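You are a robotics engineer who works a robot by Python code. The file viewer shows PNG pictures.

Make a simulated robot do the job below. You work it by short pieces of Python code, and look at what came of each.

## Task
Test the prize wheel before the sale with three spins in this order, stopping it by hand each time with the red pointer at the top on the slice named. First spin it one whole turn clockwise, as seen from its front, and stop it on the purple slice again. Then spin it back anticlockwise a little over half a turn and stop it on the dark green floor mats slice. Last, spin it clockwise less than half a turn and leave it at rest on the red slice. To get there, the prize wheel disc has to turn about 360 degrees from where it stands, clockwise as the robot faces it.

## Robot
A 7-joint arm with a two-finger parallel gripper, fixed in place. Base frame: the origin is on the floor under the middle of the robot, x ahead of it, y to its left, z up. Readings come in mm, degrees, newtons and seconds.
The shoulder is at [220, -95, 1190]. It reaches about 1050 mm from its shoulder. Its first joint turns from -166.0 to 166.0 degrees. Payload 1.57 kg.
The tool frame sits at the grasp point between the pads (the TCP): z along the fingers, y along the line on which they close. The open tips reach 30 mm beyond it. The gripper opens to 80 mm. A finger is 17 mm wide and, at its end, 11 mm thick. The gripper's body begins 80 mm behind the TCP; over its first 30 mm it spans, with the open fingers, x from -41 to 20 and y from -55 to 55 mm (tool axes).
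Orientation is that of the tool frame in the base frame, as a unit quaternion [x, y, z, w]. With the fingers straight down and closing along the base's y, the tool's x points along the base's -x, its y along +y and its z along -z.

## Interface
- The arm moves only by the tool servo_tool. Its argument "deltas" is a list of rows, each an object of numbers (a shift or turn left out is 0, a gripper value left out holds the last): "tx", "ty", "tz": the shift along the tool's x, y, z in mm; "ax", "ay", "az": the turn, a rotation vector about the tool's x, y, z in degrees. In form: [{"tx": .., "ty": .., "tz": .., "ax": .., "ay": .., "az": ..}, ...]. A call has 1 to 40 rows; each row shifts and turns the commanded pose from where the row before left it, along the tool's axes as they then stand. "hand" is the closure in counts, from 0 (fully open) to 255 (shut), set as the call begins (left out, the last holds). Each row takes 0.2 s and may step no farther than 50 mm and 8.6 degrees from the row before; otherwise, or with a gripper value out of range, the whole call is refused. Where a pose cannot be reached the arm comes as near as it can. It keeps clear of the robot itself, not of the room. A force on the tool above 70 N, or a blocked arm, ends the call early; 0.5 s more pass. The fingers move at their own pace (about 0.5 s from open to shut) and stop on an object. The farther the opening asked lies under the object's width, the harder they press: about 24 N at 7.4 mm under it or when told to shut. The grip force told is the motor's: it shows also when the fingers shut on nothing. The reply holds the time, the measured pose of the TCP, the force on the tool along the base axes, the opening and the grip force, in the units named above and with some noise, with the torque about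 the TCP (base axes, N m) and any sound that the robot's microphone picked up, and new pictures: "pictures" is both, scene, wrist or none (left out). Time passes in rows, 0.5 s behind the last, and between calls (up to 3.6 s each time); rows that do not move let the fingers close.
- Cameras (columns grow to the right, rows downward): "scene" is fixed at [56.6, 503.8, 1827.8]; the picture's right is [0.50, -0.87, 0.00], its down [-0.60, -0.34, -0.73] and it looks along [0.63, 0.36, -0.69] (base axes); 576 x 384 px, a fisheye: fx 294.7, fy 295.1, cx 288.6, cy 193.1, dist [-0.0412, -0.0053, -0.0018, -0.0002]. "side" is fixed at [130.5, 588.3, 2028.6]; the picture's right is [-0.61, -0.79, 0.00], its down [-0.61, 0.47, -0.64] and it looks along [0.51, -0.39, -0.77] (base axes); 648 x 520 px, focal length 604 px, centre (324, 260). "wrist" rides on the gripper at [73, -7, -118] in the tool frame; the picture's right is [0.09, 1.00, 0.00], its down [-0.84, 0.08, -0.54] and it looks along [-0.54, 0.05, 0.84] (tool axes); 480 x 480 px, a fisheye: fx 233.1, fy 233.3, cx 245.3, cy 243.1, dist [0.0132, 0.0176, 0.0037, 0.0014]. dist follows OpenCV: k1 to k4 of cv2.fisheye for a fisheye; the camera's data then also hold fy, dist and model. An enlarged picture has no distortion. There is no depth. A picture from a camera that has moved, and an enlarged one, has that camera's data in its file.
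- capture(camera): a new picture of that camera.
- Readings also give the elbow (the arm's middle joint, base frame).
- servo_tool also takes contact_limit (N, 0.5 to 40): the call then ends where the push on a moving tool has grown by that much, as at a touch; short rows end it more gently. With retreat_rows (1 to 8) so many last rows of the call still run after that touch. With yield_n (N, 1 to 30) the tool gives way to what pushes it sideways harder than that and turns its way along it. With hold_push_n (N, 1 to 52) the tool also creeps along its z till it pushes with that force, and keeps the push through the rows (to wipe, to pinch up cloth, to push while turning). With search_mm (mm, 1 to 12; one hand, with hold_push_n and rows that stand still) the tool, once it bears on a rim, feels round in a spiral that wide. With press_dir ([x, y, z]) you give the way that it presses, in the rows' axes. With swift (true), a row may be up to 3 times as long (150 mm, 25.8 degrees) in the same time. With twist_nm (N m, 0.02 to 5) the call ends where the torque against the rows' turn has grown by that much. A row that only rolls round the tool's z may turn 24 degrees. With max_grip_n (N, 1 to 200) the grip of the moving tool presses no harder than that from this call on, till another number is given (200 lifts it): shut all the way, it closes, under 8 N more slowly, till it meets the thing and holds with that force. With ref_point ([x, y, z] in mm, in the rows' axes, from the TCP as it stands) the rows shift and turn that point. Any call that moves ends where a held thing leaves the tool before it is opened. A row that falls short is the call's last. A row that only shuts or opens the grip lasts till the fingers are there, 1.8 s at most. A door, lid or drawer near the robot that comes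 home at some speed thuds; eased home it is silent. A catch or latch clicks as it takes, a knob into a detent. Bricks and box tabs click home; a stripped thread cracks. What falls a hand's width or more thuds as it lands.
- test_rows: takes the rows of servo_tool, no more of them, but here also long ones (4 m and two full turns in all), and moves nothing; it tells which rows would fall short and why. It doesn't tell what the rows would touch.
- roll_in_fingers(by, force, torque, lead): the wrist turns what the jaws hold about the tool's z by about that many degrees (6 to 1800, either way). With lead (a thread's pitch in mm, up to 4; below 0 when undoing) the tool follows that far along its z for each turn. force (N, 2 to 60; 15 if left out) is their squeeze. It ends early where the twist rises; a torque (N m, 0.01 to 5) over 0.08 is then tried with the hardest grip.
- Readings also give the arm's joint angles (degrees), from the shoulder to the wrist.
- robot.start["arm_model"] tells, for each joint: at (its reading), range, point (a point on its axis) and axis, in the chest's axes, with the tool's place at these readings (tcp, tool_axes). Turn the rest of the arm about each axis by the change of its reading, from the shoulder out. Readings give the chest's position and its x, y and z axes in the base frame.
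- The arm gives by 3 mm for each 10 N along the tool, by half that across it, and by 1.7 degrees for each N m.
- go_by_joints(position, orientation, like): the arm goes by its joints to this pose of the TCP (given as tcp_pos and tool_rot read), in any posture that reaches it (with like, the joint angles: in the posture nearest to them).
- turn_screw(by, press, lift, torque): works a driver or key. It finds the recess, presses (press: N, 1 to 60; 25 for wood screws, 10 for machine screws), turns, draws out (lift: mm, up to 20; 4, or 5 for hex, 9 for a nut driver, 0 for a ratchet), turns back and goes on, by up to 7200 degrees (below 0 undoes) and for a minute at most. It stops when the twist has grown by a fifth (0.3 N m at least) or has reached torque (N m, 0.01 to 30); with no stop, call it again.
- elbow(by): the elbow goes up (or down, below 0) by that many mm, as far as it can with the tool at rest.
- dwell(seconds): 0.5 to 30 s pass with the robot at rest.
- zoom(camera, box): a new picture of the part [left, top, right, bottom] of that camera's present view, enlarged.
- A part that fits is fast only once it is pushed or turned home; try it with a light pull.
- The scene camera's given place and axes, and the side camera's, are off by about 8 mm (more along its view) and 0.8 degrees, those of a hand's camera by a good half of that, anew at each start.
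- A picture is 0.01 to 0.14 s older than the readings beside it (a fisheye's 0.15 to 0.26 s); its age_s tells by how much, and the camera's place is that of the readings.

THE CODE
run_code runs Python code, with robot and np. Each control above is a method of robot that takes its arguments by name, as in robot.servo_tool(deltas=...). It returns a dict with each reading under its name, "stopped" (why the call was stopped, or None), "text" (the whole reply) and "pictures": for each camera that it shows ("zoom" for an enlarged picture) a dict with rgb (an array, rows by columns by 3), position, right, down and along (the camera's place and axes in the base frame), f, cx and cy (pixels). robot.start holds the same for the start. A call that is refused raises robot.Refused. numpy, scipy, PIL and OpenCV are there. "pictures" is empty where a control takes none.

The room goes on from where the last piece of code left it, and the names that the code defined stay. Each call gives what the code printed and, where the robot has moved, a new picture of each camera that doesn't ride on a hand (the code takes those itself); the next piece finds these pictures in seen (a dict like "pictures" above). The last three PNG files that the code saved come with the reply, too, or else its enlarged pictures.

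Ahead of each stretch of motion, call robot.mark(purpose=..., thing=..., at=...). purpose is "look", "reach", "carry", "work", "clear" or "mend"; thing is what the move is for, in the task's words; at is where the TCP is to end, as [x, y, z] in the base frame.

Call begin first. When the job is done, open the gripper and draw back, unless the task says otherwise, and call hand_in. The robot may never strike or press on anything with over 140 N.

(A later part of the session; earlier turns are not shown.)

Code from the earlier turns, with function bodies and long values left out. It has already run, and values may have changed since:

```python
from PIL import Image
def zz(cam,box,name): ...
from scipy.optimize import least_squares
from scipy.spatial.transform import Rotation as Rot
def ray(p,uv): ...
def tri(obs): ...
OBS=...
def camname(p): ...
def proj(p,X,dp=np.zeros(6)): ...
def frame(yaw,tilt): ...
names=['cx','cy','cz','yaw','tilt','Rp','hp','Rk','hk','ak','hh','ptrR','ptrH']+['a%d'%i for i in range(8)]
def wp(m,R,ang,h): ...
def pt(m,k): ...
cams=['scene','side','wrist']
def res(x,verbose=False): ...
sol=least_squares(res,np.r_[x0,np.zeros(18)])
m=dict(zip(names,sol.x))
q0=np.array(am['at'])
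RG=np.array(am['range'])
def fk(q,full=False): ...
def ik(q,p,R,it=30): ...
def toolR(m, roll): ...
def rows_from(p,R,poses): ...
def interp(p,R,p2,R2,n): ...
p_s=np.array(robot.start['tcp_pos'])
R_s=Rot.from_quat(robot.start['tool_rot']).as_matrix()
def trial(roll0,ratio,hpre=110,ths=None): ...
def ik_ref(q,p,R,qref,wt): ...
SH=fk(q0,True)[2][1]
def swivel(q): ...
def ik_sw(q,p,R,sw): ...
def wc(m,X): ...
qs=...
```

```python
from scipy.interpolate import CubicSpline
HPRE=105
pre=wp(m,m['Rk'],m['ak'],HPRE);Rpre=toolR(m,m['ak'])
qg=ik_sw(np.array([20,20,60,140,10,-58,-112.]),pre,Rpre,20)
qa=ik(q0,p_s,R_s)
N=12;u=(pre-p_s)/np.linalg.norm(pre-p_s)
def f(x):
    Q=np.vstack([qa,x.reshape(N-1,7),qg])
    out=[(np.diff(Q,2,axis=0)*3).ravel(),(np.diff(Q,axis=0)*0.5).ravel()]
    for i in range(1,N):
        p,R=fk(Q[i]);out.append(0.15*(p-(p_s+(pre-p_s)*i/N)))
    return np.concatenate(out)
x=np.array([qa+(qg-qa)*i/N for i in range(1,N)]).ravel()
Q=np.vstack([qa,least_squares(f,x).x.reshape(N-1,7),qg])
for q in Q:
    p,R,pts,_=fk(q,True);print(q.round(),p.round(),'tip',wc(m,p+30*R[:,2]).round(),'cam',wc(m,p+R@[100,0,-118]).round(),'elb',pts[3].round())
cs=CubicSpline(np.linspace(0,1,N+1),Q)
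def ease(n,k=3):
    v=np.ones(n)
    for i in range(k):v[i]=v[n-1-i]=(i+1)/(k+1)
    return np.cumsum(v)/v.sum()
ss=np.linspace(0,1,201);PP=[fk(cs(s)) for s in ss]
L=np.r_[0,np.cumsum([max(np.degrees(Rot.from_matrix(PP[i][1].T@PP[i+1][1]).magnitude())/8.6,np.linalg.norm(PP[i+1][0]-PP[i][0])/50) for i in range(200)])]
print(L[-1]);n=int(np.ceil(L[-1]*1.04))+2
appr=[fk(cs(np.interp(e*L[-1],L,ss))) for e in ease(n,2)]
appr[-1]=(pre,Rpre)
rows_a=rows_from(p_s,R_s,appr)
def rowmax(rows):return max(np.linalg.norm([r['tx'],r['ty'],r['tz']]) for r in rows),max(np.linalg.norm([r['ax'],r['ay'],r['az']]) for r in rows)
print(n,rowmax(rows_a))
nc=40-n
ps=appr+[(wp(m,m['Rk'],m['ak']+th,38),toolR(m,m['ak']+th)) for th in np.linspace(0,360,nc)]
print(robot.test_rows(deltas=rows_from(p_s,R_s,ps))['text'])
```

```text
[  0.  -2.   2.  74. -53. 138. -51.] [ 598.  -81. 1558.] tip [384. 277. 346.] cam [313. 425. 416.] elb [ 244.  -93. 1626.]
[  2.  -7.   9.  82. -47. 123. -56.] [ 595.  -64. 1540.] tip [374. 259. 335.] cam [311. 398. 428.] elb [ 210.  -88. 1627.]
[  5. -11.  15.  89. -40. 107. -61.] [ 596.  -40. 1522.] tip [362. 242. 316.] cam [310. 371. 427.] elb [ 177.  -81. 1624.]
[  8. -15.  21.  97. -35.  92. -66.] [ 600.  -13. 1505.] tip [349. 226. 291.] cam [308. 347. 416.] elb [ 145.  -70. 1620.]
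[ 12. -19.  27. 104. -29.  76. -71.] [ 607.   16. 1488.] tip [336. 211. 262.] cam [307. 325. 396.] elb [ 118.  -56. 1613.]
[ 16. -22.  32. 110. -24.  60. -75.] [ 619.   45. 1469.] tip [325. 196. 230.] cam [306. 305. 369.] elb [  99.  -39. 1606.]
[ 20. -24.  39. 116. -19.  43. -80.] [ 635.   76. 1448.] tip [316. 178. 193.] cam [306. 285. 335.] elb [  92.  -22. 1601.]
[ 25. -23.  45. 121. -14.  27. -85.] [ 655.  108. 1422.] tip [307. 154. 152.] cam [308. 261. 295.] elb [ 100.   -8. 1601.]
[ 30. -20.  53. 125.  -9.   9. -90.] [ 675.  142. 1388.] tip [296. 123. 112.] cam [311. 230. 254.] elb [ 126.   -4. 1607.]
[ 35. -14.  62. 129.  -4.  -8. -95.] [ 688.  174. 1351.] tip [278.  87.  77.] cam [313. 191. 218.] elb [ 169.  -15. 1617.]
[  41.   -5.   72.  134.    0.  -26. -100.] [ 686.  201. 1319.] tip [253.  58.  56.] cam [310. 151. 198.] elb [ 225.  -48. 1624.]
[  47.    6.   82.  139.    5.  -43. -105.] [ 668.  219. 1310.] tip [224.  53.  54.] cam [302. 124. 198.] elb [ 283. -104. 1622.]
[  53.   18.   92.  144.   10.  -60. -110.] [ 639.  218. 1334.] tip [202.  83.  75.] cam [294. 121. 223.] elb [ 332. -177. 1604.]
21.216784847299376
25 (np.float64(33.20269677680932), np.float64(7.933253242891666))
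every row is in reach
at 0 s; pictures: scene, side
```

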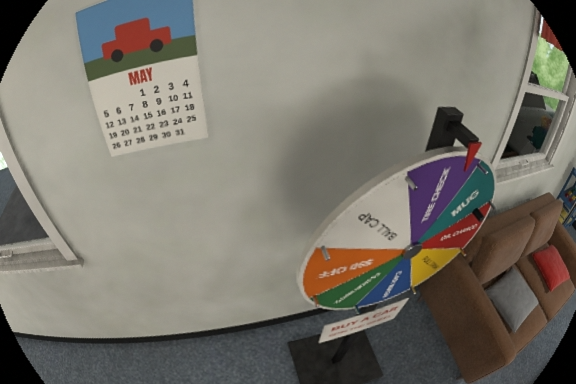

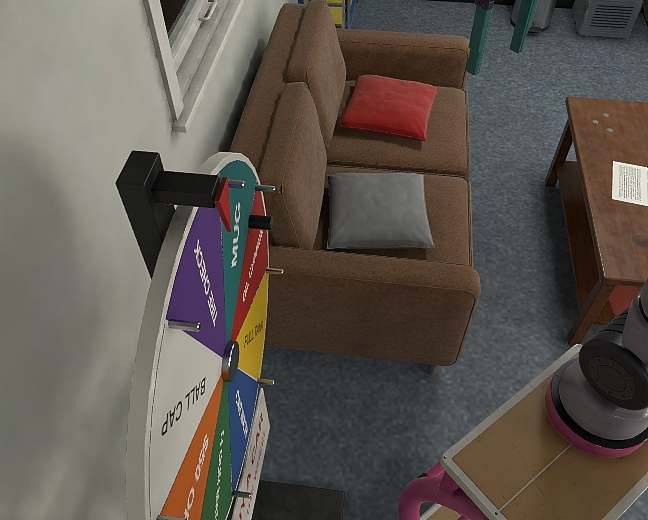

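```python
def f(x):
    Q=np.vstack([qa,x.reshape(N-1,7),qg])
    out=[(np.diff(Q,2,axis=0)*2).ravel(),(np.diff(Q,axis=0)*np.array([1,1,1,1,.5,.5,.5])).ravel()]
    for i in range(1,N):
        p,R=fk(Q[i]);d=p-p_s;out.append(0.15*(d-u*(d@u)));out.append([0.03*(d@u-np.linalg.norm(pre-p_s)*i/N)])
        out.append([1.0*max(0,75+6*(N-i)-wc(m,p+30*R[:,2])[2])])
    return np.concatenate(out)
Q=np.vstack([qa,least_squares(f,Q[1:-1].ravel()).x.reshape(N-1,7),qg])
cs=CubicSpline(np.linspace(0,1,N+1),Q)
PP=[fk(cs(s)) for s in ss]
L=np.r_[0,np.cumsum([max(np.degrees(Rot.from_matrix(PP[i][1].T@PP[i+1][1]).magnitude())/8.6,np.linalg.norm(PP[i+1][0]-PP[i][0])/50) for i in range(200)])]
n=int(np.ceil(L[-1]*1.04))+2
appr=[fk(cs(np.interp(e*L[-1],L,ss))) for e in ease(n,2)];appr[-1]=(pre,Rpre)
rows_a=rows_from(p_s,R_s,appr);print(n,rowmax(rows_a))
q=qa.copy()
for (p,R),e in zip(appr,ease(n,2)):
    q=ik(q,p,R);print(cs(np.interp(e*L[-1],L,ss)).round(),q.round(),p.round(),'tip',wc(m,p+30*R[:,2]).round(),round(swivel(q)))
ps=appr+[(wp(m,m['Rk'],m['ak']+th,38),toolR(m,m['ak']+th)) for th in np.linspace(0,360,40-n)]
print(robot.test_rows(deltas=rows_from(p_s,R_s,ps))['text'])
```

```text
25 (np.float64(34.15221853313973), np.float64(8.264477335169902))
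[  0.  -2.   3.  75. -52. 136. -51.] [ -0.  -2.   2.  75. -52. 136. -51.] [ 598.  -78. 1555.] tip [382. 274. 344.] 0
[  1.  -3.   6.  77. -50. 132. -53.] [ -1.  -3.   3.  77. -51. 132. -53.] [ 599.  -72. 1550.] tip [380. 268. 339.] 0
[  3.  -5.   9.  80. -48. 126. -55.] [ -3.  -5.   4.  80. -49. 127. -55.] [ 600.  -62. 1541.] tip [375. 259. 330.] -1
[  4.  -6.  12.  83. -46. 120. -57.] [ -4.  -6.   6.  83. -47. 121. -56.] [ 602.  -49. 1531.] tip [369. 250. 320.] -1
[  5.  -7.  16.  85. -43. 114. -59.] [ -5.  -7.   7.  85. -45. 115. -58.] [ 605.  -35. 1521.] tip [362. 241. 307.] -1
[  7.  -8.  19.  88. -41. 108. -61.] [ -7.  -8.   8.  88. -43. 108. -59.] [ 608.  -20. 1511.] tip [355. 230. 293.] -2
[  8.  -9.  23.  91. -39. 102. -64.] [ -9.  -9.   9.  91. -42. 102. -61.] [ 611.   -3. 1499.] tip [346. 219. 278.] -2
[ 10. -10.  26.  94. -36.  95. -66.] [-10.  -9.  10.  94. -41.  96. -62.] [ 615.   16. 1487.] tip [337. 207. 261.] -3
[ 11. -11.  30.  97. -34.  88. -68.] [-12. -10.  12.  97. -40.  89. -64.] [ 618.   35. 1473.] tip [327. 194. 243.] -3
[ 13. -12.  34. 100. -31.  81. -71.] [-14. -10.  13. 100. -39.  83. -65.] [ 622.   56. 1459.] tip [316. 181. 225.] -4
[ 15. -13.  37. 103. -29.  74. -73.] [-16. -10.  14. 103. -38.  76. -66.] [ 626.   77. 1443.] tip [304. 166. 205.] -4
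[ 16. -14.  41. 107. -26.  66. -75.] [-17. -10.  15. 107. -38.  69. -66.] [ 629.   99. 1426.] tip [291. 150. 186.] -4
[ 18. -14.  45. 110. -24.  58. -78.] [-19.  -9.  16. 110. -38.  61. -67.] [ 633.  121. 1408.] tip [278. 132. 166.] -4
[ 20. -14.  49. 113. -21.  50. -80.] [-20.  -9.  17. 113. -38.  53. -67.] [ 635.  143. 1388.] tip [264. 113. 147.] -4
[ 23. -14.  53. 117. -18.  41. -83.] [-21.  -8.  17. 117. -39.  44. -67.] [ 638.  163. 1365.] tip [250.  91. 129.] -3
[ 25. -13.  58. 120. -15.  31. -86.] [-22.  -6.  18. 120. -40.  35. -66.] [ 639.  182. 1339.] tip [237.  66. 113.] -3
[ 29. -11.  62. 125. -12.  20. -89.] [-21.  -5.  19. 125. -44.  24. -62.] [ 639.  197. 1308.] tip [225.  36. 101.] -2
[ 32.  -9.  68. 130.  -8.   7. -93.] [-17.  -3.  22. 130. -59.  12. -46.] [ 636.  207. 1276.] tip [214.   5.  93.] -1
[ 37.  -5.  73. 135.  -4.  -7. -97.] [ 46.  -9.  80. 135. -40.  -9. -58.] [ 632.  215. 1251.] tip [203. -18.  89.] -10
[  41.    0.   78.  139.   -1.  -20. -100.] [ 57. -13.  87. 139. -34. -27. -58.] [ 628.  222. 1243.] tip [194. -23.  85.] -15
[  45.    5.   82.  141.    2.  -32. -103.] [ 62. -16.  89. 141. -26. -42. -59.] [ 627.  226. 1252.] tip [189. -12.  80.] -18
[  48.   10.   86.  143.    5.  -42. -106.] [ 64. -16.  90. 143. -18. -54. -61.] [ 630.  227. 1272.] tip [188.  13.  76.] -18
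[  51.   14.   89.  144.    7.  -52. -108.] [ 65. -16.  90. 144. -11. -64. -63.] [ 634.  225. 1301.] tip [193.  45.  74.] -17
[  52.   17.   92.  144.    9.  -57. -109.] [ 65. -15.  89. 144.  -6. -69. -64.] [ 637.  220. 1322.] tip [198.  70.  74.] -17
[  53.   18.   92.  144.   10.  -60. -110.] [ 65. -14.  89. 144.  -4. -72. -65.] [ 639.  218. 1334.] tip [202.  83.  75.] -16
every row is in reach
at 0 s; pictures: scene, side
```

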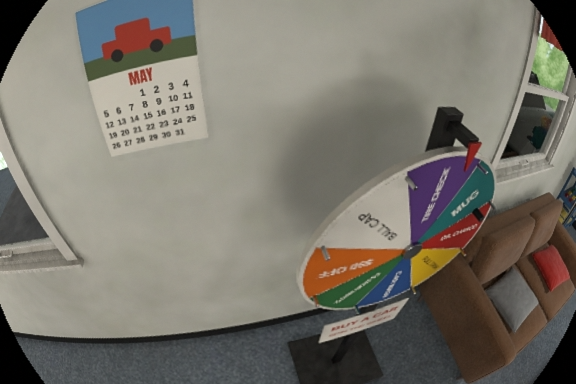

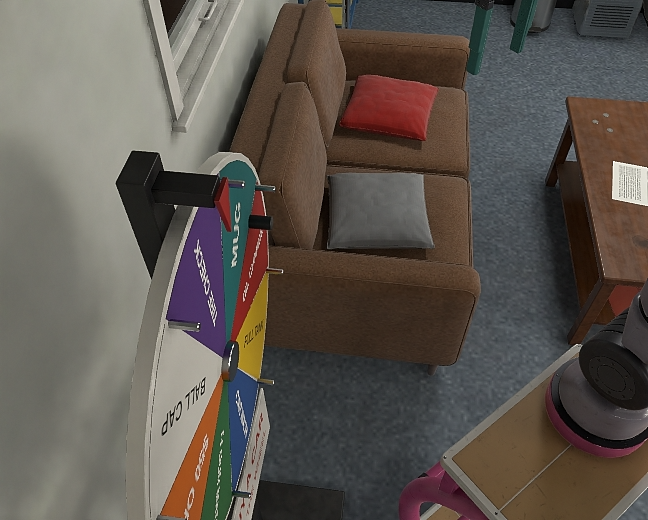

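```python
def wxyz(m,lat,up_,h):
    a,r,up=frame(m['yaw'],m['tilt']);return np.array([m['cx'],m['cy'],m['cz']])+lat*r+up_*up-h*a
HP=np.array([[0,52,30],[0,-52,30],[-41,55,-80],[-41,-55,-80],[20,55,-80],[20,-55,-80],[105,0,-110],[0,100,-130],[0,-100,-130]])
def clear(p,R):
    d=[]
    for h in HP:
        c=wc(m,p+R@h);d.append(np.hypot(max(0,np.hypot(c[0],c[1])-305),max(0,c[2]-35)))
    return min(d)
for lat,up_,h,sw in((215,120,150,20),(220,150,160,20),(230,150,170,20),(230,150,170,30),(250,160,180,25),(270,170,190,25),(210,150,160,15)):
    pg=wxyz(m,lat,up_,h)
    qg=ik_sw(np.array([50,20,90,140,10,-58,-112.]),pg,Rpre,sw)
    path=[fk(qa+(qg-qa)*s) for s in np.linspace(0,1,41)]
    uu=(pg-p_s)/np.linalg.norm(pg-p_s)
    print((lat,up_,h,sw),qg.round(),'clear',round(min(clear(*x) for x in path)),'dev',round(max(np.linalg.norm(np.cross(x[0]-p_s,uu)) for x in path)),'sink',round(pg[2]-min(x[0][2] for x in path)))
```

```text
(215, 120, 150, 20) [  87.   20.  123.  146.    2.  -51. -107.] clear 21 dev 201 sink 90
(220, 150, 160, 20) [ 100.   22.  134.  144.   -2.  -43. -106.] clear 38 dev 214 sink 109
(230, 150, 170, 20) [ 104.   22.  136.  145.   -7.  -43. -102.] clear 56 dev 222 sink 111
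(230, 150, 170, 30) [  90.   29.  128.  145.    4.  -41. -119.] clear 32 dev 215 sink 135
(250, 160, 180, 25) [ 103.   26.  133.  144.  -11.  -39. -103.] clear 74 dev 231 sink 129
(270, 170, 190, 25) [110.  26. 135. 143. -22. -37. -94.] clear 104 dev 243 sink 132
(210, 150, 160, 15) [ 108.   19.  142.  145.   -3.  -45. -100.] clear 42 dev 215 sink 97
at 0 s; pictures: none, as the robot has not moved
```

```python
qpre=ik_sw(np.array([50,20,90,140,10,-58,-112.]),pre,Rpre,22)
def stats(qm,n=16):
    path=[fk(qa+(qm-qa)*s) for s in np.linspace(0,1,n)]
    pg=path[-1][0];uu=(pg-p_s)/np.linalg.norm(pg-p_s)
    P=np.array([x[0] for x in path])
    return dict(clear=min(clear(*x) for x in path),dev=np.linalg.norm(np.cross(P-p_s,uu),axis=1).max(),sink=pg[2]-P[:,2].min(),len=np.linalg.norm(np.diff(P,axis=0),axis=1).sum(),rest=np.linalg.norm(pg-pre),turn=np.degrees(Rot.from_matrix(path[-1][1].T@Rpre).magnitude()),sw=swivel(qm))
from scipy.optimize import minimize
for cl in (60,90):
    def cost(qm):
        s=stats(qm)
        return s['len']+s['rest']+1.5*s['turn']+1.5*np.linalg.norm(qm-qpre)+0.5*np.linalg.norm(qm-qa)+max(0,cl-s['clear'])**2+max(0,s['dev']-175)**2+max(0,s['sink']-30)**2+5*max(0,qm[5]+38)**2+10*max(0,qm[3]-143)**2+max(0,17-s['sw'])**2
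    r=minimize(cost,qpre+[10,0,10,-3,-10,15,0],method='BFGS',options=dict(maxiter=40,eps=1e-2))
    qm=r.x;p,R=fk(qm);print(cl,qm.round(),{k:round(v) for k,v in stats(qm,41).items()},wc(m,p).round(),R[:,2].round(2))
    globals()['qm%d'%cl]=qm
    q=qm.copy()
    for pp,RR in interp(p,R,pre,Rpre,6):
        q=ik(q,pp,RR);print('   ',q.round(),round(swivel(q)),round(clear(pp,RR)))
```

```text
60 [  61.   14.   91.  137.   23.  -48. -112.] {'clear': 59, 'dev': 91, 'sink': 29, 'len': 457, 'rest': 129, 'turn': 24, 'sw': 16} [331.  87. 102.] [ 0.9   0.42 -0.13]
    [  61.   15.   93.  138.   21.  -50. -112.] 17 42
    [  60.   16.   94.  140.   19.  -52. -112.] 18 32
    [  59.   17.   94.  141.   17.  -55. -112.] 19 33
    [  57.   18.   94.  142.   15.  -57. -112.] 20 35
    [  55.   19.   94.  143.   13.  -58. -112.] 21 38
    [  53.   20.   93.  144.   11.  -60. -113.] 22 40
90 [ 64.  13.  85. 134.  -2. -40. -92.] {'clear': 88, 'dev': 119, 'sink': 29, 'len': 469, 'rest': 160, 'turn': 24, 'sw': 15} [362.  82. 107.] [ 0.85  0.5  -0.17]
    [ 64.  12.  87. 137.  -1. -44. -92.] 13 63
    [ 64.  11.  89. 138.  -1. -48. -92.] 12 43
    [ 62.  10.  90. 140.   0. -52. -92.] 11 36
    [ 60.   9.  90. 142.   1. -56. -93.] 10 37
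    [ 57.   8.  89. 143.   2. -59. -94.] 9 38
    [ 53.   8.  88. 144.   4. -62. -96.] 9 40
at 0 s; pictures: none, as the robot has not moved
```

```python
qpre=ik_sw(qpre,pre,Rpre,28)
def cost(qm):
    s=stats(qm);h=wc(m,fk(qm)[0])[2]
    return s['len']+s['rest']+2*s['turn']+1.5*np.linalg.norm(qm-qpre)+0.5*np.linalg.norm(qm-qa)+max(0,85-s['clear'])**2+max(0,s['dev']-150)**2+max(0,s['sink']-25)**2+5*max(0,qm[5]+42)**2+10*max(0,qm[3]-142)**2+5*max(0,25-s['sw'])**2+max(0,135-h)**2
qm=minimize(cost,qm60,method='BFGS',options=dict(maxiter=60,eps=1e-2)).x
p,R=fk(qm);print(qm.round(),{k:round(v) for k,v in stats(qm,41).items()},wc(m,p).round(),R[:,2].round(2),p.round())
for s in np.linspace(0,1,9):
    pp,RR,pts,_=fk(qa+(qm-qa)*s,True);print(pp.round(),wc(m,pp).round(),round(clear(pp,RR)),pts[3].round())
q=qm.copy()
for pp,RR in interp(p,R,pre,Rpre,6):
    q=ik(q,pp,RR);print('   ',q.round(),round(swivel(q)),round(clear(pp,RR)))
for th in range(0,361,5):
    q=ik(q,wp(m,m['Rk'],m['ak']+th,38),toolR(m,m['ak']+th))
    if th%30==0:print('  ',th,q.round(),round(swivel(q)),fk(q,True)[2][3].round(),wc(m,fk(q,True)[2][3]).round())
```

```text
[  60.   22.   86.  140.   24.  -43. -124.] {'clear': 85, 'dev': 73, 'sink': 26, 'len': 471, 'rest': 179, 'turn': 29, 'sw': 24} [366.  20. 135.] [ 0.87  0.39 -0.29] [ 734.   81. 1271.]
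[ 598.  -81. 1558.] [384. 307. 346.] 307 [ 244.  -93. 1626.]
[ 655.  -75. 1485.] [420. 234. 301.] 276 [ 267.  -92. 1624.]
[ 706.  -54. 1411.] [441. 160. 250.] 228 [ 289.  -97. 1621.]
[ 743.  -20. 1343.] [444.  91. 200.] 193 [ 308. -107. 1617.]
[ 765.   20. 1289.] [431.  38. 155.] 168 [ 324. -123. 1613.]
[ 774.   58. 1256.] [410.   6. 123.] 129 [ 336. -143. 1608.]
[ 771.   83. 1245.] [390.  -6. 107.] 106 [ 343. -166. 1603.]
[ 758.   91. 1251.] [375.   0. 111.] 88 [ 343. -192. 1597.]
[ 734.   81. 1271.] [366.  20. 135.] 88 [ 338. -220. 1592.]
    [  60.   23.   89.  141.   23.  -46. -123.] 26 66
    [  60.   24.   92.  142.   21.  -49. -123.] 27 50
    [  59.   25.   93.  143.   20.  -52. -122.] 27 46
    [  57.   25.   94.  144.   18.  -55. -122.] 28 44
    [  54.   26.   95.  144.   17.  -57. -122.] 29 42
    [  52.   26.   95.  144.   15.  -59. -122.] 29 40
   0 [  34.   26.   79.  134.   15.  -58. -122.] 28 [ 409. -173. 1576.] [315. 324. 545.]
   30 [  27.   53.   74.  138.   15.  -73. -109.] 50 [ 551. -222. 1444.] [451. 192. 478.]
   60 [ 21.  79.  71. 138.  12. -87. -95.] 71 [ 635. -211. 1260.] [502.   8. 411.]
   90 [ 12. 103.  73. 136.   8. -97. -81.] 94 [ 639. -144. 1078.] [ 457. -174.  360.]
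   120 [  -2.  123.   83.  130.    4. -103.  -66.] 116 [580. -41. 949.] [ 343. -302.  329.]
   150 [ -24.  133.  103.  124.    1. -107.  -49.] 133 [499.  70. 898.] [ 207. -353.  307.]
   180 [ -45.  132.  125.  119.    3. -112.  -30.] 142 [434. 169. 916.] [  92. -335.  284.]
   210 [ -60.  125.  144.  116.    6. -116.  -11.] 151 [387. 239. 965.] [   9. -287.  267.]
   240 [ -68.  118.  161.  116.    9. -118.    4.] 162 [ 358.  282. 1019.] [ -43. -232.  258.]
   270 [ -73.  112.  177.  118.   12. -119.   17.] 177 [ 343.  305. 1066.] [ -69. -185.  252.]
   300 [ -76.  108.  195.  123.   16. -120.   30.] -162 [ 336.  315. 1096.] [ -82. -155.  250.]
   330 [ -79.  105.  214.  129.   21. -120.   41.] -140 [ 327.  320. 1109.] [ -91. -143.  253.]
   360 [ -83.  105.  235.  134.   28. -118.   53.] -122 [ 305.  324. 1103.] [-109. -148.  265.]
at 0 s; pictures: none, as the robot has not moved
```

```python
def ikl(q,p,R,it=40,bias=None,k=0.0):
    q=np.array(q,float)
    for j in range(it):
        pc,Rc,pts,axs=fk(q,True)
        e=np.r_[(p-pc)/1000,Rot.from_matrix(R@Rc.T).as_rotvec()*0.3]
        if np.linalg.norm(e)<1e-5:break
        J=np.vstack([np.cross(axs,(pc-pts)/1000).T,axs.T*0.3]);free=np.ones(7)
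        for _ in range(3):
            Jf=J*free;Ji=Jf.T@np.linalg.inv(Jf@Jf.T+1e-5*np.eye(6));dq=np.degrees(Ji@e)
            if bias is not None and j==0:dq+=(np.diag(free)-Ji@Jf)@((bias-q)*k)
            bad=((q+dq>RG[:,1])&(q>=RG[:,1]-1e-6))|((q+dq<RG[:,0])&(q<=RG[:,0]+1e-6))
            if not bad.any():break
            free[bad]=0
        q=np.clip(q+dq,RG[:,0],RG[:,1])
    return q
seq=list(range(0,361,5))+list(range(355,134,-5))+list(range(140,271,5))
for sw in (-25,-10,0,8,16,28):
  q00=ik_sw(np.array([50,10 if sw>3 else -10,90,140,10,-58,-90.]),pre,Rpre,sw)
  for d0,d1 in((0,0),(0,-40),(20,-45)):
    q=q00.copy();out=[];QQ=[]
    for i,th in enumerate(seq):
        q=ikl(q,wp(m,m['Rk'],m['ak']+th,38),toolR(m,m['ak']+th+d0+(d1-d0)*th/360));QQ.append(q)
        if th%45==0:out.append(round(swivel(q)))
    QQ=np.array(QQ);print(sw,(d0,d1),out,'maxstep',np.abs(np.diff(QQ,axis=0)).max().round(),'q@360',QQ[72].round())
```

```text
-25 (0, 0) [-26, -23, -30, -29, -22, -13, -3, 23, 90, 59, 30, 32, 32, 23, 32, 33, 27] maxstep 29.0 q@360 [ 29.  80. 109. 134.  45. -75. 172.]
-25 (0, -40) [-26, -24, -30, -29, -22, -13, -3, 4, 49, 14, -6, -25, -39, -55, -40, -25, -6] maxstep 24.0 q@360 [ 36.  45.  92. 134.  26. -60. 172.]
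-25 (20, -45) [-20, -22, -30, -29, -22, -13, -3, 4, 45, 12, -5, -23, -37, -51, -37, -24, -5] maxstep 19.0 q@360 [ 36.  41.  89. 134.  24. -59. 172.]
-10 (0, 0) [-11, -19, -30, -29, -22, -13, -3, 23, 90, 59, 30, 32, 32, 23, 32, 33, 27] maxstep 29.0 q@360 [ 29.  80. 109. 134.  45. -75. 172.]
-10 (0, -40) [-11, -19, -30, -29, -22, -13, -3, 4, 49, 14, -6, -25, -39, -55, -40, -25, -6] maxstep 24.0 q@360 [ 36.  45.  92. 134.  26. -60. 172.]
-10 (20, -45) [-8, -19, -30, -29, -22, -13, -3, 4, 45, 12, -5, -23, -37, -51, -37, -24, -5] maxstep 19.0 q@360 [ 36.  41.  89. 134.  24. -59. 172.]
0 (0, 0) [-6, -19, -30, -29, -22, -13, -3, 23, 90, 59, 30, 32, 32, 23, 32, 33, 27] maxstep 29.0 q@360 [ 29.  80. 109. 134.  45. -75. 172.]
0 (0, -40) [-6, -19, -30, -29, -22, -13, -3, 4, 49, 14, -6, -25, -39, -55, -40, -25, -6] maxstep 24.0 q@360 [ 36.  45.  92. 134.  26. -60. 172.]
0 (20, -45) [-6, -19, -30, -29, -22, -13, -3, 4, 45, 12, -5, -23, -37, -51, -37, -24, -5] maxstep 19.0 q@360 [ 36.  41.  89. 134.  24. -59. 172.]
8 (0, 0) [10, 37, 72, 107, 123, 140, 141, 139, 143, 116, 89, 72, 60, 43, 60, 72, 88] maxstep 6.0 q@360 [   4.  118.  140.  134.   54. -102.  135.]
8 (0, -40) [10, 36, 69, 102, 123, 139, 141, 139, 143, 118, 92, 75, 64, 48, 65, 76, 92] maxstep 6.0 q@360 [   4.  118.  140.  134.   54. -102.   95.]
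8 (20, -45) [15, 44, 75, 107, 123, 138, 141, 139, 143, 119, 94, 78, 67, 51, 67, 78, 94] maxstep 6.0 q@360 [   4.  118.  140.  134.   54. -102.   89.]
16 (0, 0) [15, 46, 80, 112, 123, 140, 141, 139, 143, 116, 89, 72, 60, 43, 60, 72, 88] maxstep 6.0 q@360 [   4.  118.  140.  134.   54. -102.  135.]
16 (0, -40) [15, 44, 77, 109, 123, 139, 141, 139, 143, 118, 92, 75, 64, 48, 65, 76, 92] maxstep 6.0 q@360 [   4.  118.  140.  134.   54. -102.   95.]
16 (20, -45) [20, 49, 80, 111, 123, 138, 141, 139, 143, 119, 94, 78, 67, 51, 67, 78, 94] maxstep 6.0 q@360 [   4.  118.  140.  134.   54. -102.   89.]
28 (0, 0) [27, 59, 93, 112, 123, 140, 141, 139, 143, 116, 89, 72, 60, 43, 60, 72, 88] maxstep 6.0 q@360 [   4.  118.  140.  134.   54. -102.  135.]
28 (0, -40) [27, 57, 89, 112, 123, 139, 141, 139, 143, 118, 92, 75, 64, 48, 65, 76, 92] maxstep 6.0 q@360 [   4.  118.  140.  134.   54. -102.   95.]
28 (20, -45) [35, 63, 93, 112, 123, 138, 141, 139, 143, 119, 94, 78, 67, 51, 67, 78, 94] maxstep 6.0 q@360 [   4.  118.  140.  134.   54. -102.   89.]
at 0 s; pictures: none, as the robot has not moved
```

```python
qpre=ik_sw(qpre,pre,Rpre,18)
def cost(qm):
    s=stats(qm);h=wc(m,fk(qm)[0])[2]
    return s['len']+s['rest']+2*s['turn']+1.5*np.linalg.norm(qm-qpre)+0.5*np.linalg.norm(qm-qa)+max(0,85-s['clear'])**2+max(0,s['dev']-150)**2+max(0,s['sink']-25)**2+5*max(0,qm[5]+45)**2+10*max(0,qm[3]-142)**2+5*max(0,16-s['sw'])**2+max(0,130-h)**2
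qm=minimize(cost,qm60,method='BFGS',options=dict(maxiter=60,eps=1e-2)).x
p,R=fk(qm);st=stats(qm,41);print(qm.round(),{k:round(v) for k,v in st.items()},wc(m,p).round(),R[:,2].round(2),p.round())
assert st['clear']>75 and st['dev']<160 and st['sink']<35
robot.mark(purpose='reach',thing='prize wheel knob',at=p.round(1).tolist())
r=robot.go_by_joints(position=p.tolist(),orientation=Rot.from_matrix(R).as_quat().tolist(),like=qm.tolist())
print(r['text'])
w2=robot.capture(camera='wrist');pw2=w2['pictures']['wrist'];Image.fromarray(pw2['rgb']).resize((960,960),Image.LANCZOS).save('w2.png')
print(w2['text'])
```

```text
[  62.   14.   87.  141.   20.  -51. -110.] {'clear': 84, 'dev': 89, 'sink': 25, 'len': 458, 'rest': 155, 'turn': 25, 'sw': 16} [353.  58. 130.] [ 0.91  0.39 -0.15] [ 728.   93. 1309.]
clock: 5.4
tcp_pos: [728.5, 93.2, 1307.9]
tool_rot: [0.682, -0.334, 0.426, -0.492]
force: [0.1, -0.3, -0.1]
torque: [0.02, -0.01, -0.05]
width: 80.1
grasp_force: 0.0
joint angles: [62.3, 15.0, 88.6, 140.7, 21.1, -50.9, -111.6]
elbow: [309.2, -176.6, 1608.1]
chest position: [220.6, -0.4, 1189.5]
chest axes: [[1.0, 0.0, -0.0008], [0.0, 1.0, 0.0005], [0.0008, -0.0005, 1.0]]
taken
at 5 s; pictures: scene, side, w2.png
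```

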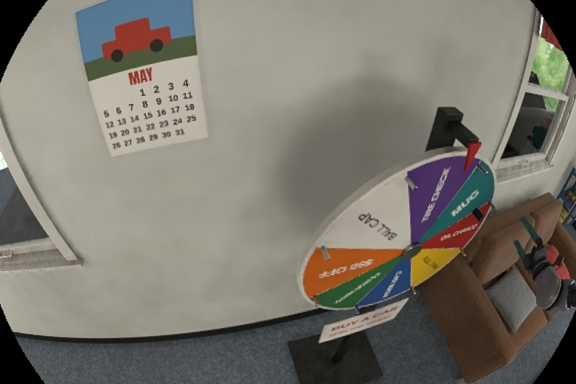

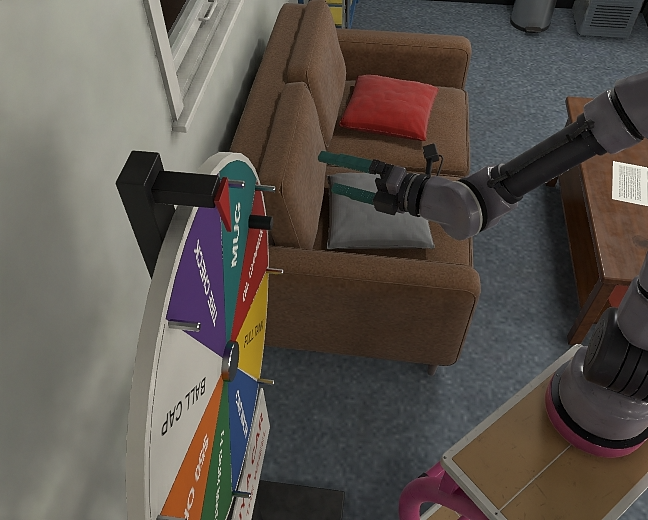

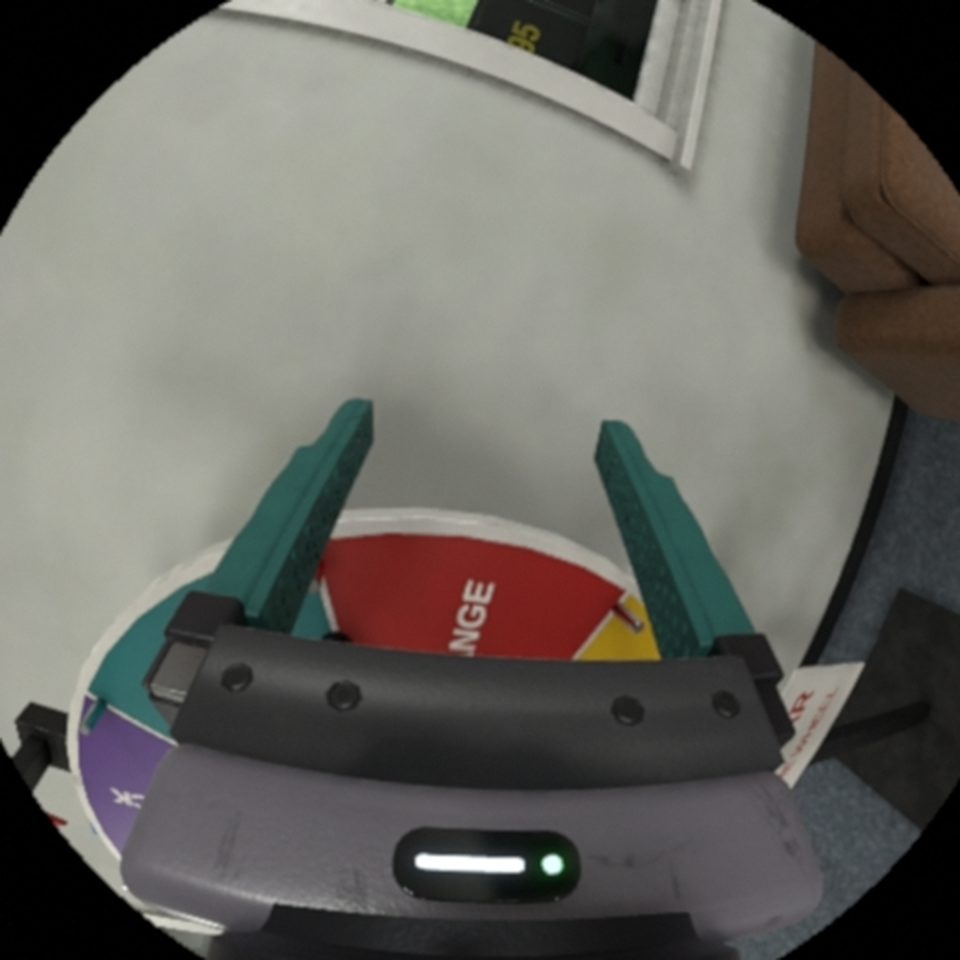

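```python
from PIL import ImageDraw
def pose(r):return np.array(r['tcp_pos']),Rot.from_quat(r['tool_rot']).as_matrix()
p1,R1=pose(r);r1=r
D={c:sol.x[len(names)+6*i:len(names)+6*i+6] for i,c in enumerate(cams)}
TIPS={'a+':[8.5,-40,30],'a-':[-8.5,-40,30],'b+':[8.5,40,30],'b-':[-8.5,40,30]}
def overlay(p,name,pts,sc=1.5):
    im=Image.fromarray(p['rgb']);im=im.resize((int(im.width*sc),int(im.height*sc)),Image.LANCZOS);d=ImageDraw.Draw(im)
    for k,X in pts.items():
        uv=proj(p,X,D[camname(p)])*sc
        if 0<uv[0]<im.width and 0<uv[1]<im.height:
            d.ellipse([uv[0]-2,uv[1]-2,uv[0]+2,uv[1]+2],fill=(255,255,0));print(name,k,uv.round(1))
    im.save(name+'.png')
pts={k:p1+R1@v for k,v in TIPS.items()};pts.update({k:pt(m,k) for k in OBS})
pz6=robot.zoom(camera='side',box=[235,130,375,242])['pictures']['zoom'];overlay(pz6,'z6',pts)
pz7=robot.zoom(camera='scene',box=[465,190,545,270])['pictures']['zoom'];overlay(pz7,'z7',pts)
overlay(pw2,'w2',pts,2)
```

```text
z6 a+ [620.8 157.8]
z6 a- [590.1 211.3]
z6 b+ [700.2 352.8]
z6 b- [671.8 404.1]
z6 t1 [ 57.9 378.1]
z6 t2 [273.7 409.9]
z6 b2 [144.6 398.6]
z6 kt [250.8 647.3]
z6 kb [103.7 633.7]
z7 a+ [534.2 335.6]
z7 a- [490.4 339.1]
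z7 b+ [479.3 457.2]
z7 b- [438.6 459.7]
z7 t1 [166.3  61.1]
z7 t2 [241.  263.1]
z7 t3 [ 23.5 509.2]
z7 b1 [103.6  16. ]
z7 b2 [188.3 220.6]
z7 kt [131.2 317.5]
z7 kb [ 76.4 268.2]
z7 ptr [ 0.6 57.7]
w2 a+ [383.1 402.8]
w2 a- [383.8 445.5]
w2 b+ [607.3 421.8]
w2 b- [597.9 462.6]
w2 t0 [128.2 889.5]
w2 t1 [ 85.3 734.3]
w2 t2 [317.7 589.2]
w2 t3 [638.1 630.4]
w2 t4 [696.6 766.3]
w2 t5 [613.4 887.5]
w2 b0 [137.  863.1]
w2 b1 [102.4 707.3]
w2 b2 [321.6 566.9]
w2 b3 [617.2 610.7]
w2 b4 [680.1 747.4]
w2 b5 [602.9 868.3]
w2 kt [339.8 679.5]
w2 kb [340.7 648.4]
w2 hub [410.9 845.2]
w2 ptr [ 66.6 828.7]
at 5 s; pictures: z6.png, z7.png, w2.png
```

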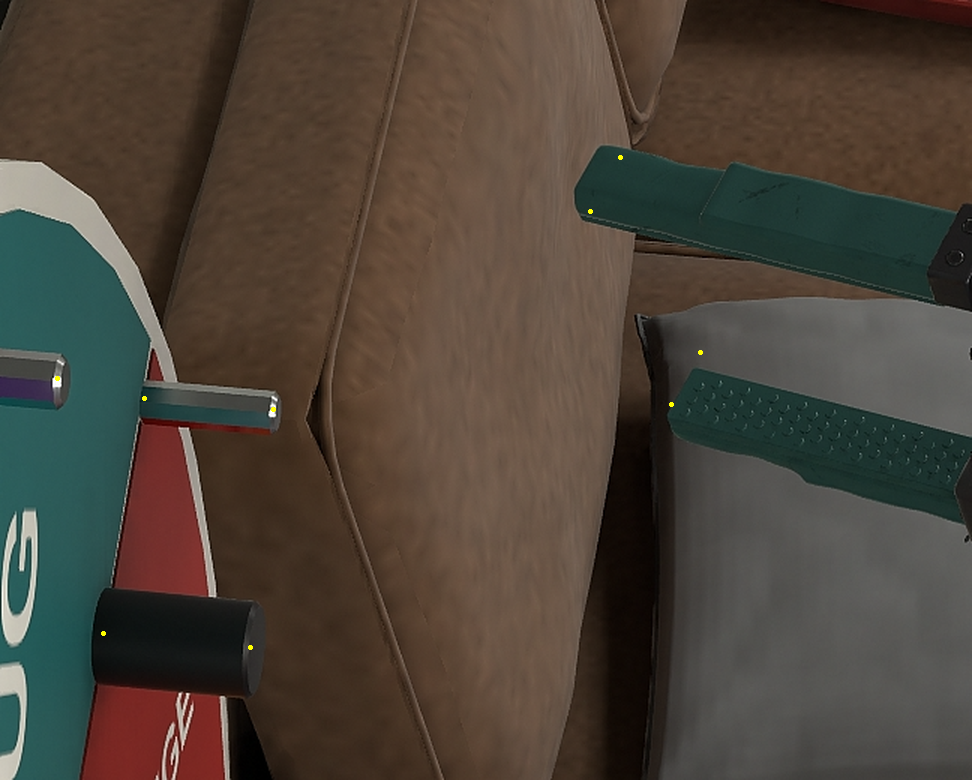

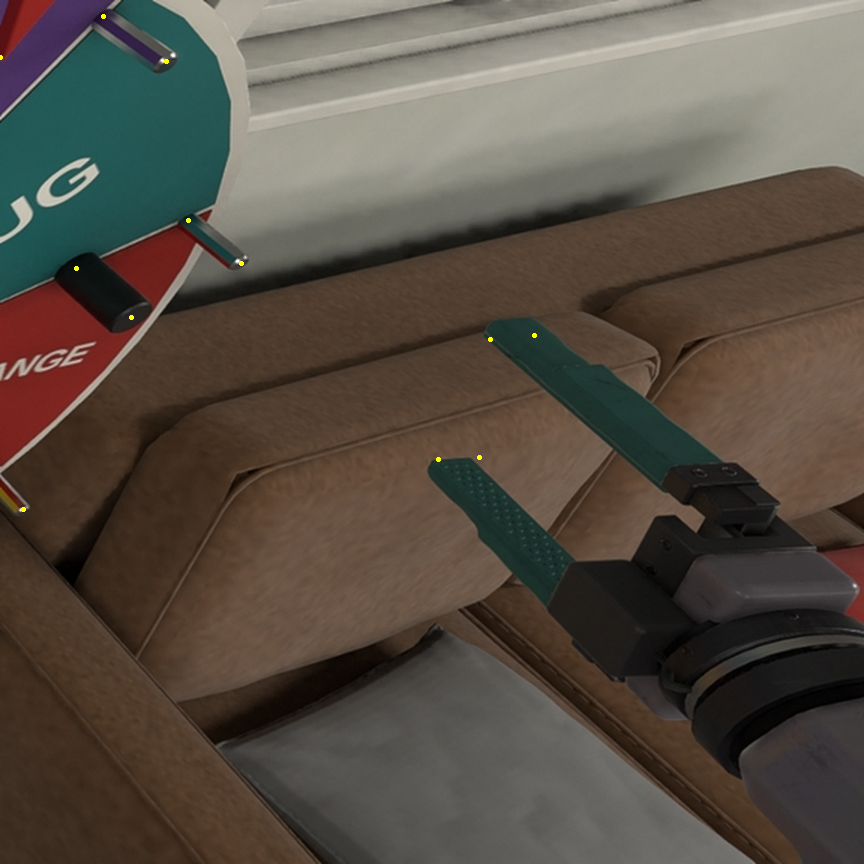

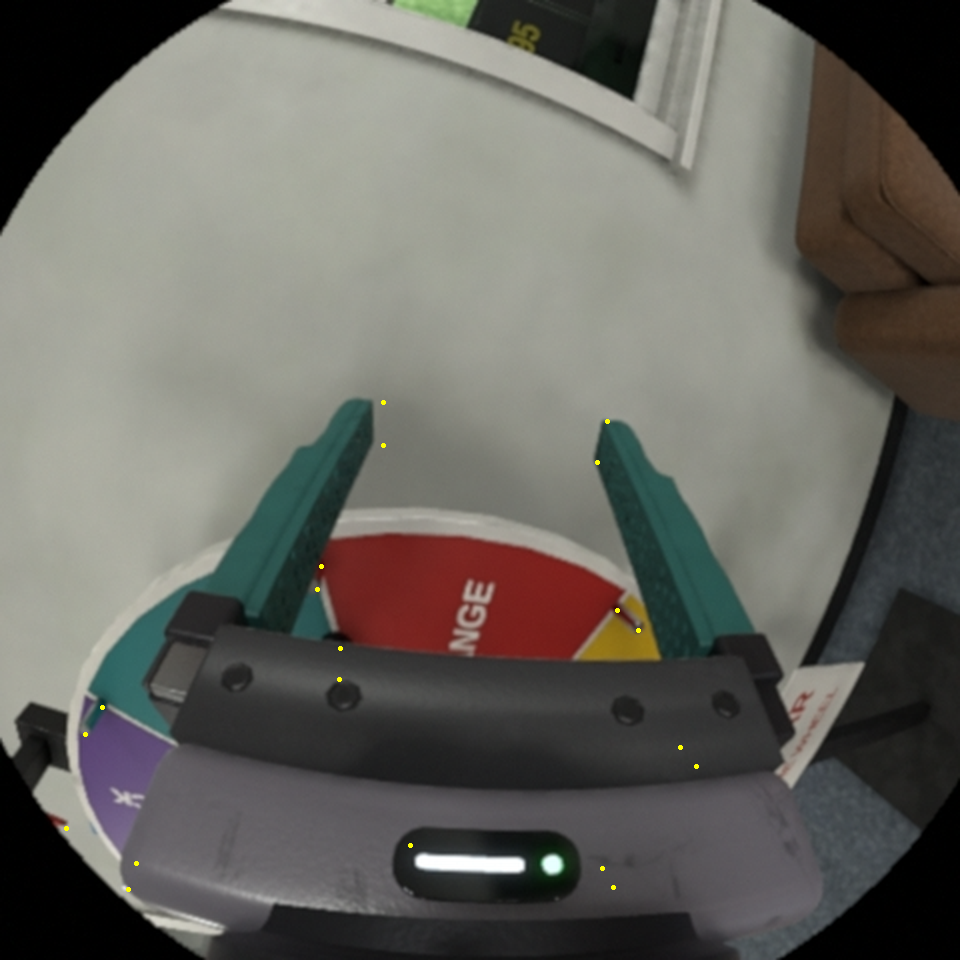

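```python
OBS['t1'].append((pw2,(88/2,729/2)));OBS['b1'].append((pw2,(103/2,703/2)))
OBS['t3'].append((pw2,(639/2,627/2)));OBS['b3'].append((pw2,(618/2,607/2)))
OBS['ptr'].append((pw2,(67/2,824/2)))
OBS['kt']+= [(pz6,(254/1.5,648/1.5)),(pz7,(131/1.5,317/1.5))]
OBS['kb']+= [(pz6,(103/1.5,636/1.5))]
# fingertip observations: (picture, tool pose, tool point, pixel, sigma)
FO=[(pw2,(p1,R1),[0,-40,30],(373.5/2,421/2),1.),(pw2,(p1,R1),[0,40,30],(598.5/2,441/2),1.),
    (pz6,(p1,R1),[0,40,30],(682/1.5,391/1.5),3),(pz7,(p1,R1),[0,40,30],(453/1.5,459/1.5),2),
    (pz7,(p1,R1),[-7.5,-40,30],(486/1.5,336/1.5),3),(pz6,(p1,R1),[-7.5,-40,30],(583/1.5,219/1.5),4)]
def res(x,verbose=False):
    m=dict(zip(names,x));d={c:x[len(names)+6*i:len(names)+6*i+6] for i,c in enumerate(cams)}
    out=[]
    for k,o in OBS.items():
        for p,uv in o:
            e=proj(p,pt(m,k),d[camname(p)])-uv
            out+=list(e/(2.5 if k[0]=='b' or k=='kb' else 1.2)/max(1,p['f']/1400))
            if verbose and np.abs(e).max()>1.5:print(k,camname(p),e.round(1))
    for p,(pp,RR),v,uv,s in FO:
        e=proj(p,pp+RR@v,d[camname(p)])-uv;out+=list(e/s)
        if verbose:print('finger',camname(p),e.round(1))
    for c in cams:
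        s=0.55 if c=='wrist' else 1
        out+=list(d[c][:3]/(np.array([5,5,8])*s))+list(d[c][3:]/(0.5*s))
    out.append(m['tilt']/0.2)
    for i in range(8):out.append((m['a%d'%i]-(m['ak']-90+45*i))/0.15)
    return np.array(out)
def refit():
    global sol,m,D
    sol=least_squares(res,sol.x);m=dict(zip(names,sol.x));cov=np.linalg.inv(sol.jac.T@sol.jac)
    D={c:sol.x[len(names)+6*i:len(names)+6*i+6] for i,c in enumerate(cams)}
    print([(n,round(float(v),1),round(float(s),1)) for n,v,s in zip(names[:13],sol.x,np.sqrt(np.diag(cov)))])
    print(sol.x[len(names):].reshape(3,6).round(2),sol.cost);res(sol.x,True);print('knob tip',pt(m,'kt').round(1))
refit()
HG=38
def bez(P,s):
    P=[np.array(x,float) for x in P]
    while len(P)>1:P=[a+(b-a)*s for a,b in zip(P[:-1],P[1:])]
    return P[0]
pg=wp(m,m['Rk'],m['ak'],HG);Rg=toolR(m,m['ak'])
ctrl=[p1,wp(m,m['Rk'],m['ak'],125),wp(m,m['Rk'],m['ak'],110),pg]
sv=[.04,.1,.18,.27,.37,.48,.59,.69,.78,.86,.93,.975,1]
w_=Rot.from_matrix(R1.T@Rg).as_rotvec()
way=[(bez(ctrl,s),R1@Rot.from_rotvec(w_*(1-(1-min(1,s/0.8))**2)).as_matrix()) for s in sv]
kt=pt(m,'kt')
for pp,RR in way:print(wc(m,pp).round(),round(clear(pp,RR)),'knob in tool',(RR.T@(kt-pp)).round(1))
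rows_in=rows_from(p1,R1,way);print(rowmax(rows_in))
for d1 in (0,-20):
    ths=list(np.linspace(0,360,19)[1:])+list(np.linspace(360,135,10)[1:])
    ps=way+[(wp(m,m['Rk'],m['ak']+th,HG),toolR(m,m['ak']+th+d1*th/360)) for th in ths]
    print(d1,robot.test_rows(deltas=rows_from(p1,R1,ps))['text'])
```

```text
[('cx', 574.4, 1.3), ('cy', 431.5, 1.6), ('cz', 1250.2, 1.2), ('yaw', 44.7, 0.2), ('tilt', -0.2, 0.1), ('Rp', 274.6, 1.1), ('hp', 29.9, 0.5), ('Rk', 216.9, 1.0), ('hk', 33.4, 0.6), ('ak', 67.4, 0.1), ('hh', 10.5, 0.7), ('ptrR', 284.3, 1.4), ('ptrH', 41.9, 0.7)]
[[ 1.51  4.05  8.47 -0.7  -0.61  0.42]
 [-3.77  5.17  8.62  0.17  0.08 -0.35]
 [ 2.55  1.95 -0.42 -0.14  0.25 -0.2 ]] 24.617389875120338
t1 side [1.5 0.3]
t4 wrist [-1.5 -0. ]
t6 wrist [ 1.8 -0.1]
b0 scene [2.4 1.1]
b0 side [1.9 0.2]
b0 side [ 2.3 -0.5]
b2 scene [ 1.6 -2.3]
b2 wrist [2.3 1.5]
kt side [-1.8  0.3]
kb wrist [-1.1  1.9]
finger wrist [1.5 0.4]
finger wrist [-0.1 -0.8]
finger side [-0.1 -1.8]
finger scene [-0.3  0.1]
finger scene [0.6 1.9]
finger side [ 2.9 -1.4]
knob tip [ 691.5  265.7 1333.6]
[332.  60. 128.] 69 knob in tool [-142.4  -68.9   41.5]
[309.  64. 127.] 57 knob in tool [-118.3  -60.9   56.1]
[282.  69. 125.] 53 knob in tool [-89.9 -49.5  69.3]
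[258.  73. 122.] 52 knob in tool [-63.3 -37.   77.1]
[237.  77. 118.] 49 knob in tool [-40.2 -24.7  79.2]
[221.  80. 110.] 43 knob in tool [-22.  -14.1  75.5]
[211.  81. 101.] 35 knob in tool [-10.3  -6.7  67.2]
[205.  82.  90.] 25 knob in tool [-4.1 -2.7 56.4]
[202.  83.  78.] 13 knob in tool [-1.4 -0.9 44.3]
[201.  83.  65.] 0 knob in tool [-0.3 -0.2 31.6]
[200.  83.  52.] 0 knob in tool [-0.  -0.  18.9]
[200.  83.  43.] 0 knob in tool [-0.  -0.   9.9]
[200.  83.  38.] 0 knob in tool [-0.  -0.   4.6]
(np.float64(26.875505315941815), np.float64(4.135023855442816))
0 every row is in reach
-20 every row is in reach
at 5 s; pictures: scene, side
```

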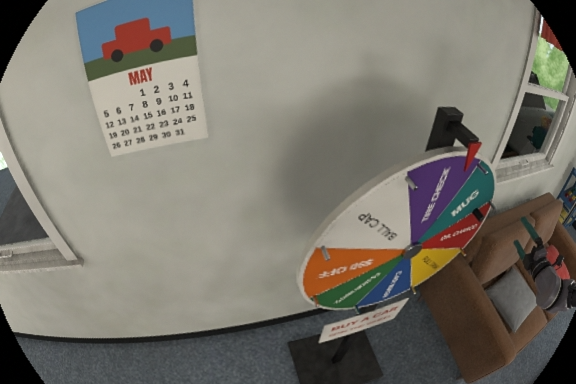

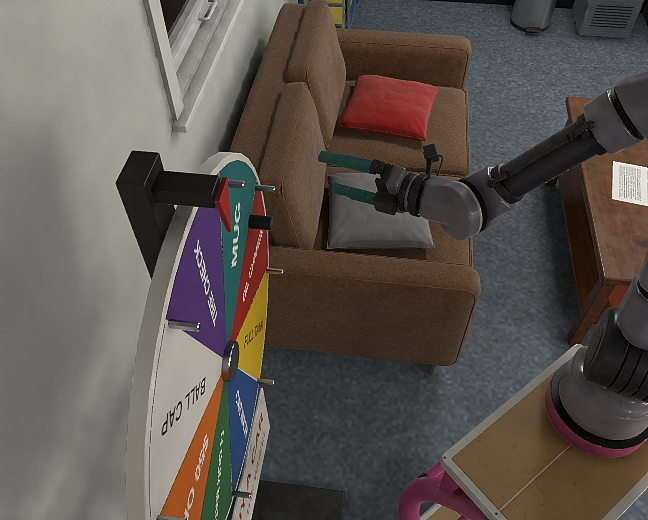

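```python
robot.mark(purpose='reach',thing='prize wheel knob',at=pg.round(1).tolist())
r2=robot.servo_tool(deltas=rows_in,hand=105)
print(r2['text']);p2,R2=pose(r2)
print('err',(Rg.T@(p2-pg)).round(1),np.degrees(Rot.from_matrix(Rg.T@R2).as_rotvec()).round(2),'swivel',swivel(np.array(r2['joint angles'])))
hw=r2['width']/2
pts={k:p2+R2@np.array([v[0],np.sign(v[1])*hw,30]) for k,v in TIPS.items()};pts.update({k:pt(m,k) for k in OBS})
pz8=robot.zoom(camera='side',box=[215,170,335,266])['pictures']['zoom'];overlay(pz8,'z8',pts)
pz9=robot.zoom(camera='scene',box=[450,185,515,250])['pictures']['zoom'];overlay(pz9,'z9',pts)
pz10=robot.zoom(camera='wrist',box=[150,110,330,290])['pictures']['zoom'];overlay(pz10,'z10',pts,2)
```

```text
clock: 8.2
tcp_pos: [688.0, 262.4, 1335.1]
tool_rot: [0.695, -0.142, 0.395, -0.584]
force: [0.7, -0.6, -0.9]
torque: [0.01, 0.01, -0.05]
width: 47.1
grasp_force: 0.1
joint angles: [32.5, 22.5, 75.9, 134.5, 12.8, -57.4, -117.4]
elbow: [389.0, -155.3, 1586.5]
joints allow a turn about the tool's z of: [360.0, -70.0]
chest position: [220.7, -0.2, 1189.5]
chest axes: [[1.0, 0.0, -0.0009], [0.0, 1.0, 0.0003], [0.0009, -0.0003, 1.0]]
err [ 0.5 -1.5 -0.3] [-0.28  0.19  0.05] swivel 23.562864237633526
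z8 a+ [311.1 327.9]
z8 a- [296.9 412.5]
z8 b+ [352.7 417.6]
z8 b- [339.4 498.6]
z8 t1 [231.3 119. ]
z8 t2 [480.4 155. ]
z8 b1 [ 39.3 102.3]
z8 b2 [329.7 141.9]
z8 kt [455.3 432.4]
z8 kb [283.7 416.5]
z8 ptr [124.6 498.8]
z9 a+ [340.9 308.3]
z9 a- [288.3 331.6]
z9 b+ [314.1 392.6]
z9 b- [264.1 414.7]
z9 t1 [418.1  27.6]
z9 t2 [533.1 337.1]
z9 t3 [197.1 721.1]
z9 b2 [451.1 271.2]
z9 b3 [138.3 656.6]
z9 kt [363.6 423.8]
z9 kb [278.5 347.5]
z9 ptr [161.4  21.5]
z10 a+ [335.5 529.6]
z10 a- [335.5 630.6]
z10 b+ [649.  556.4]
z10 b- [631.9 654.7]
z10 t2 [544.6 204.2]
z10 b2 [538.3 175.6]
z10 kt [495.1 680.9]
z10 kb [497.5 575.7]
at 8 s; pictures: scene, side, z8.png, z9.png, z10.png
```

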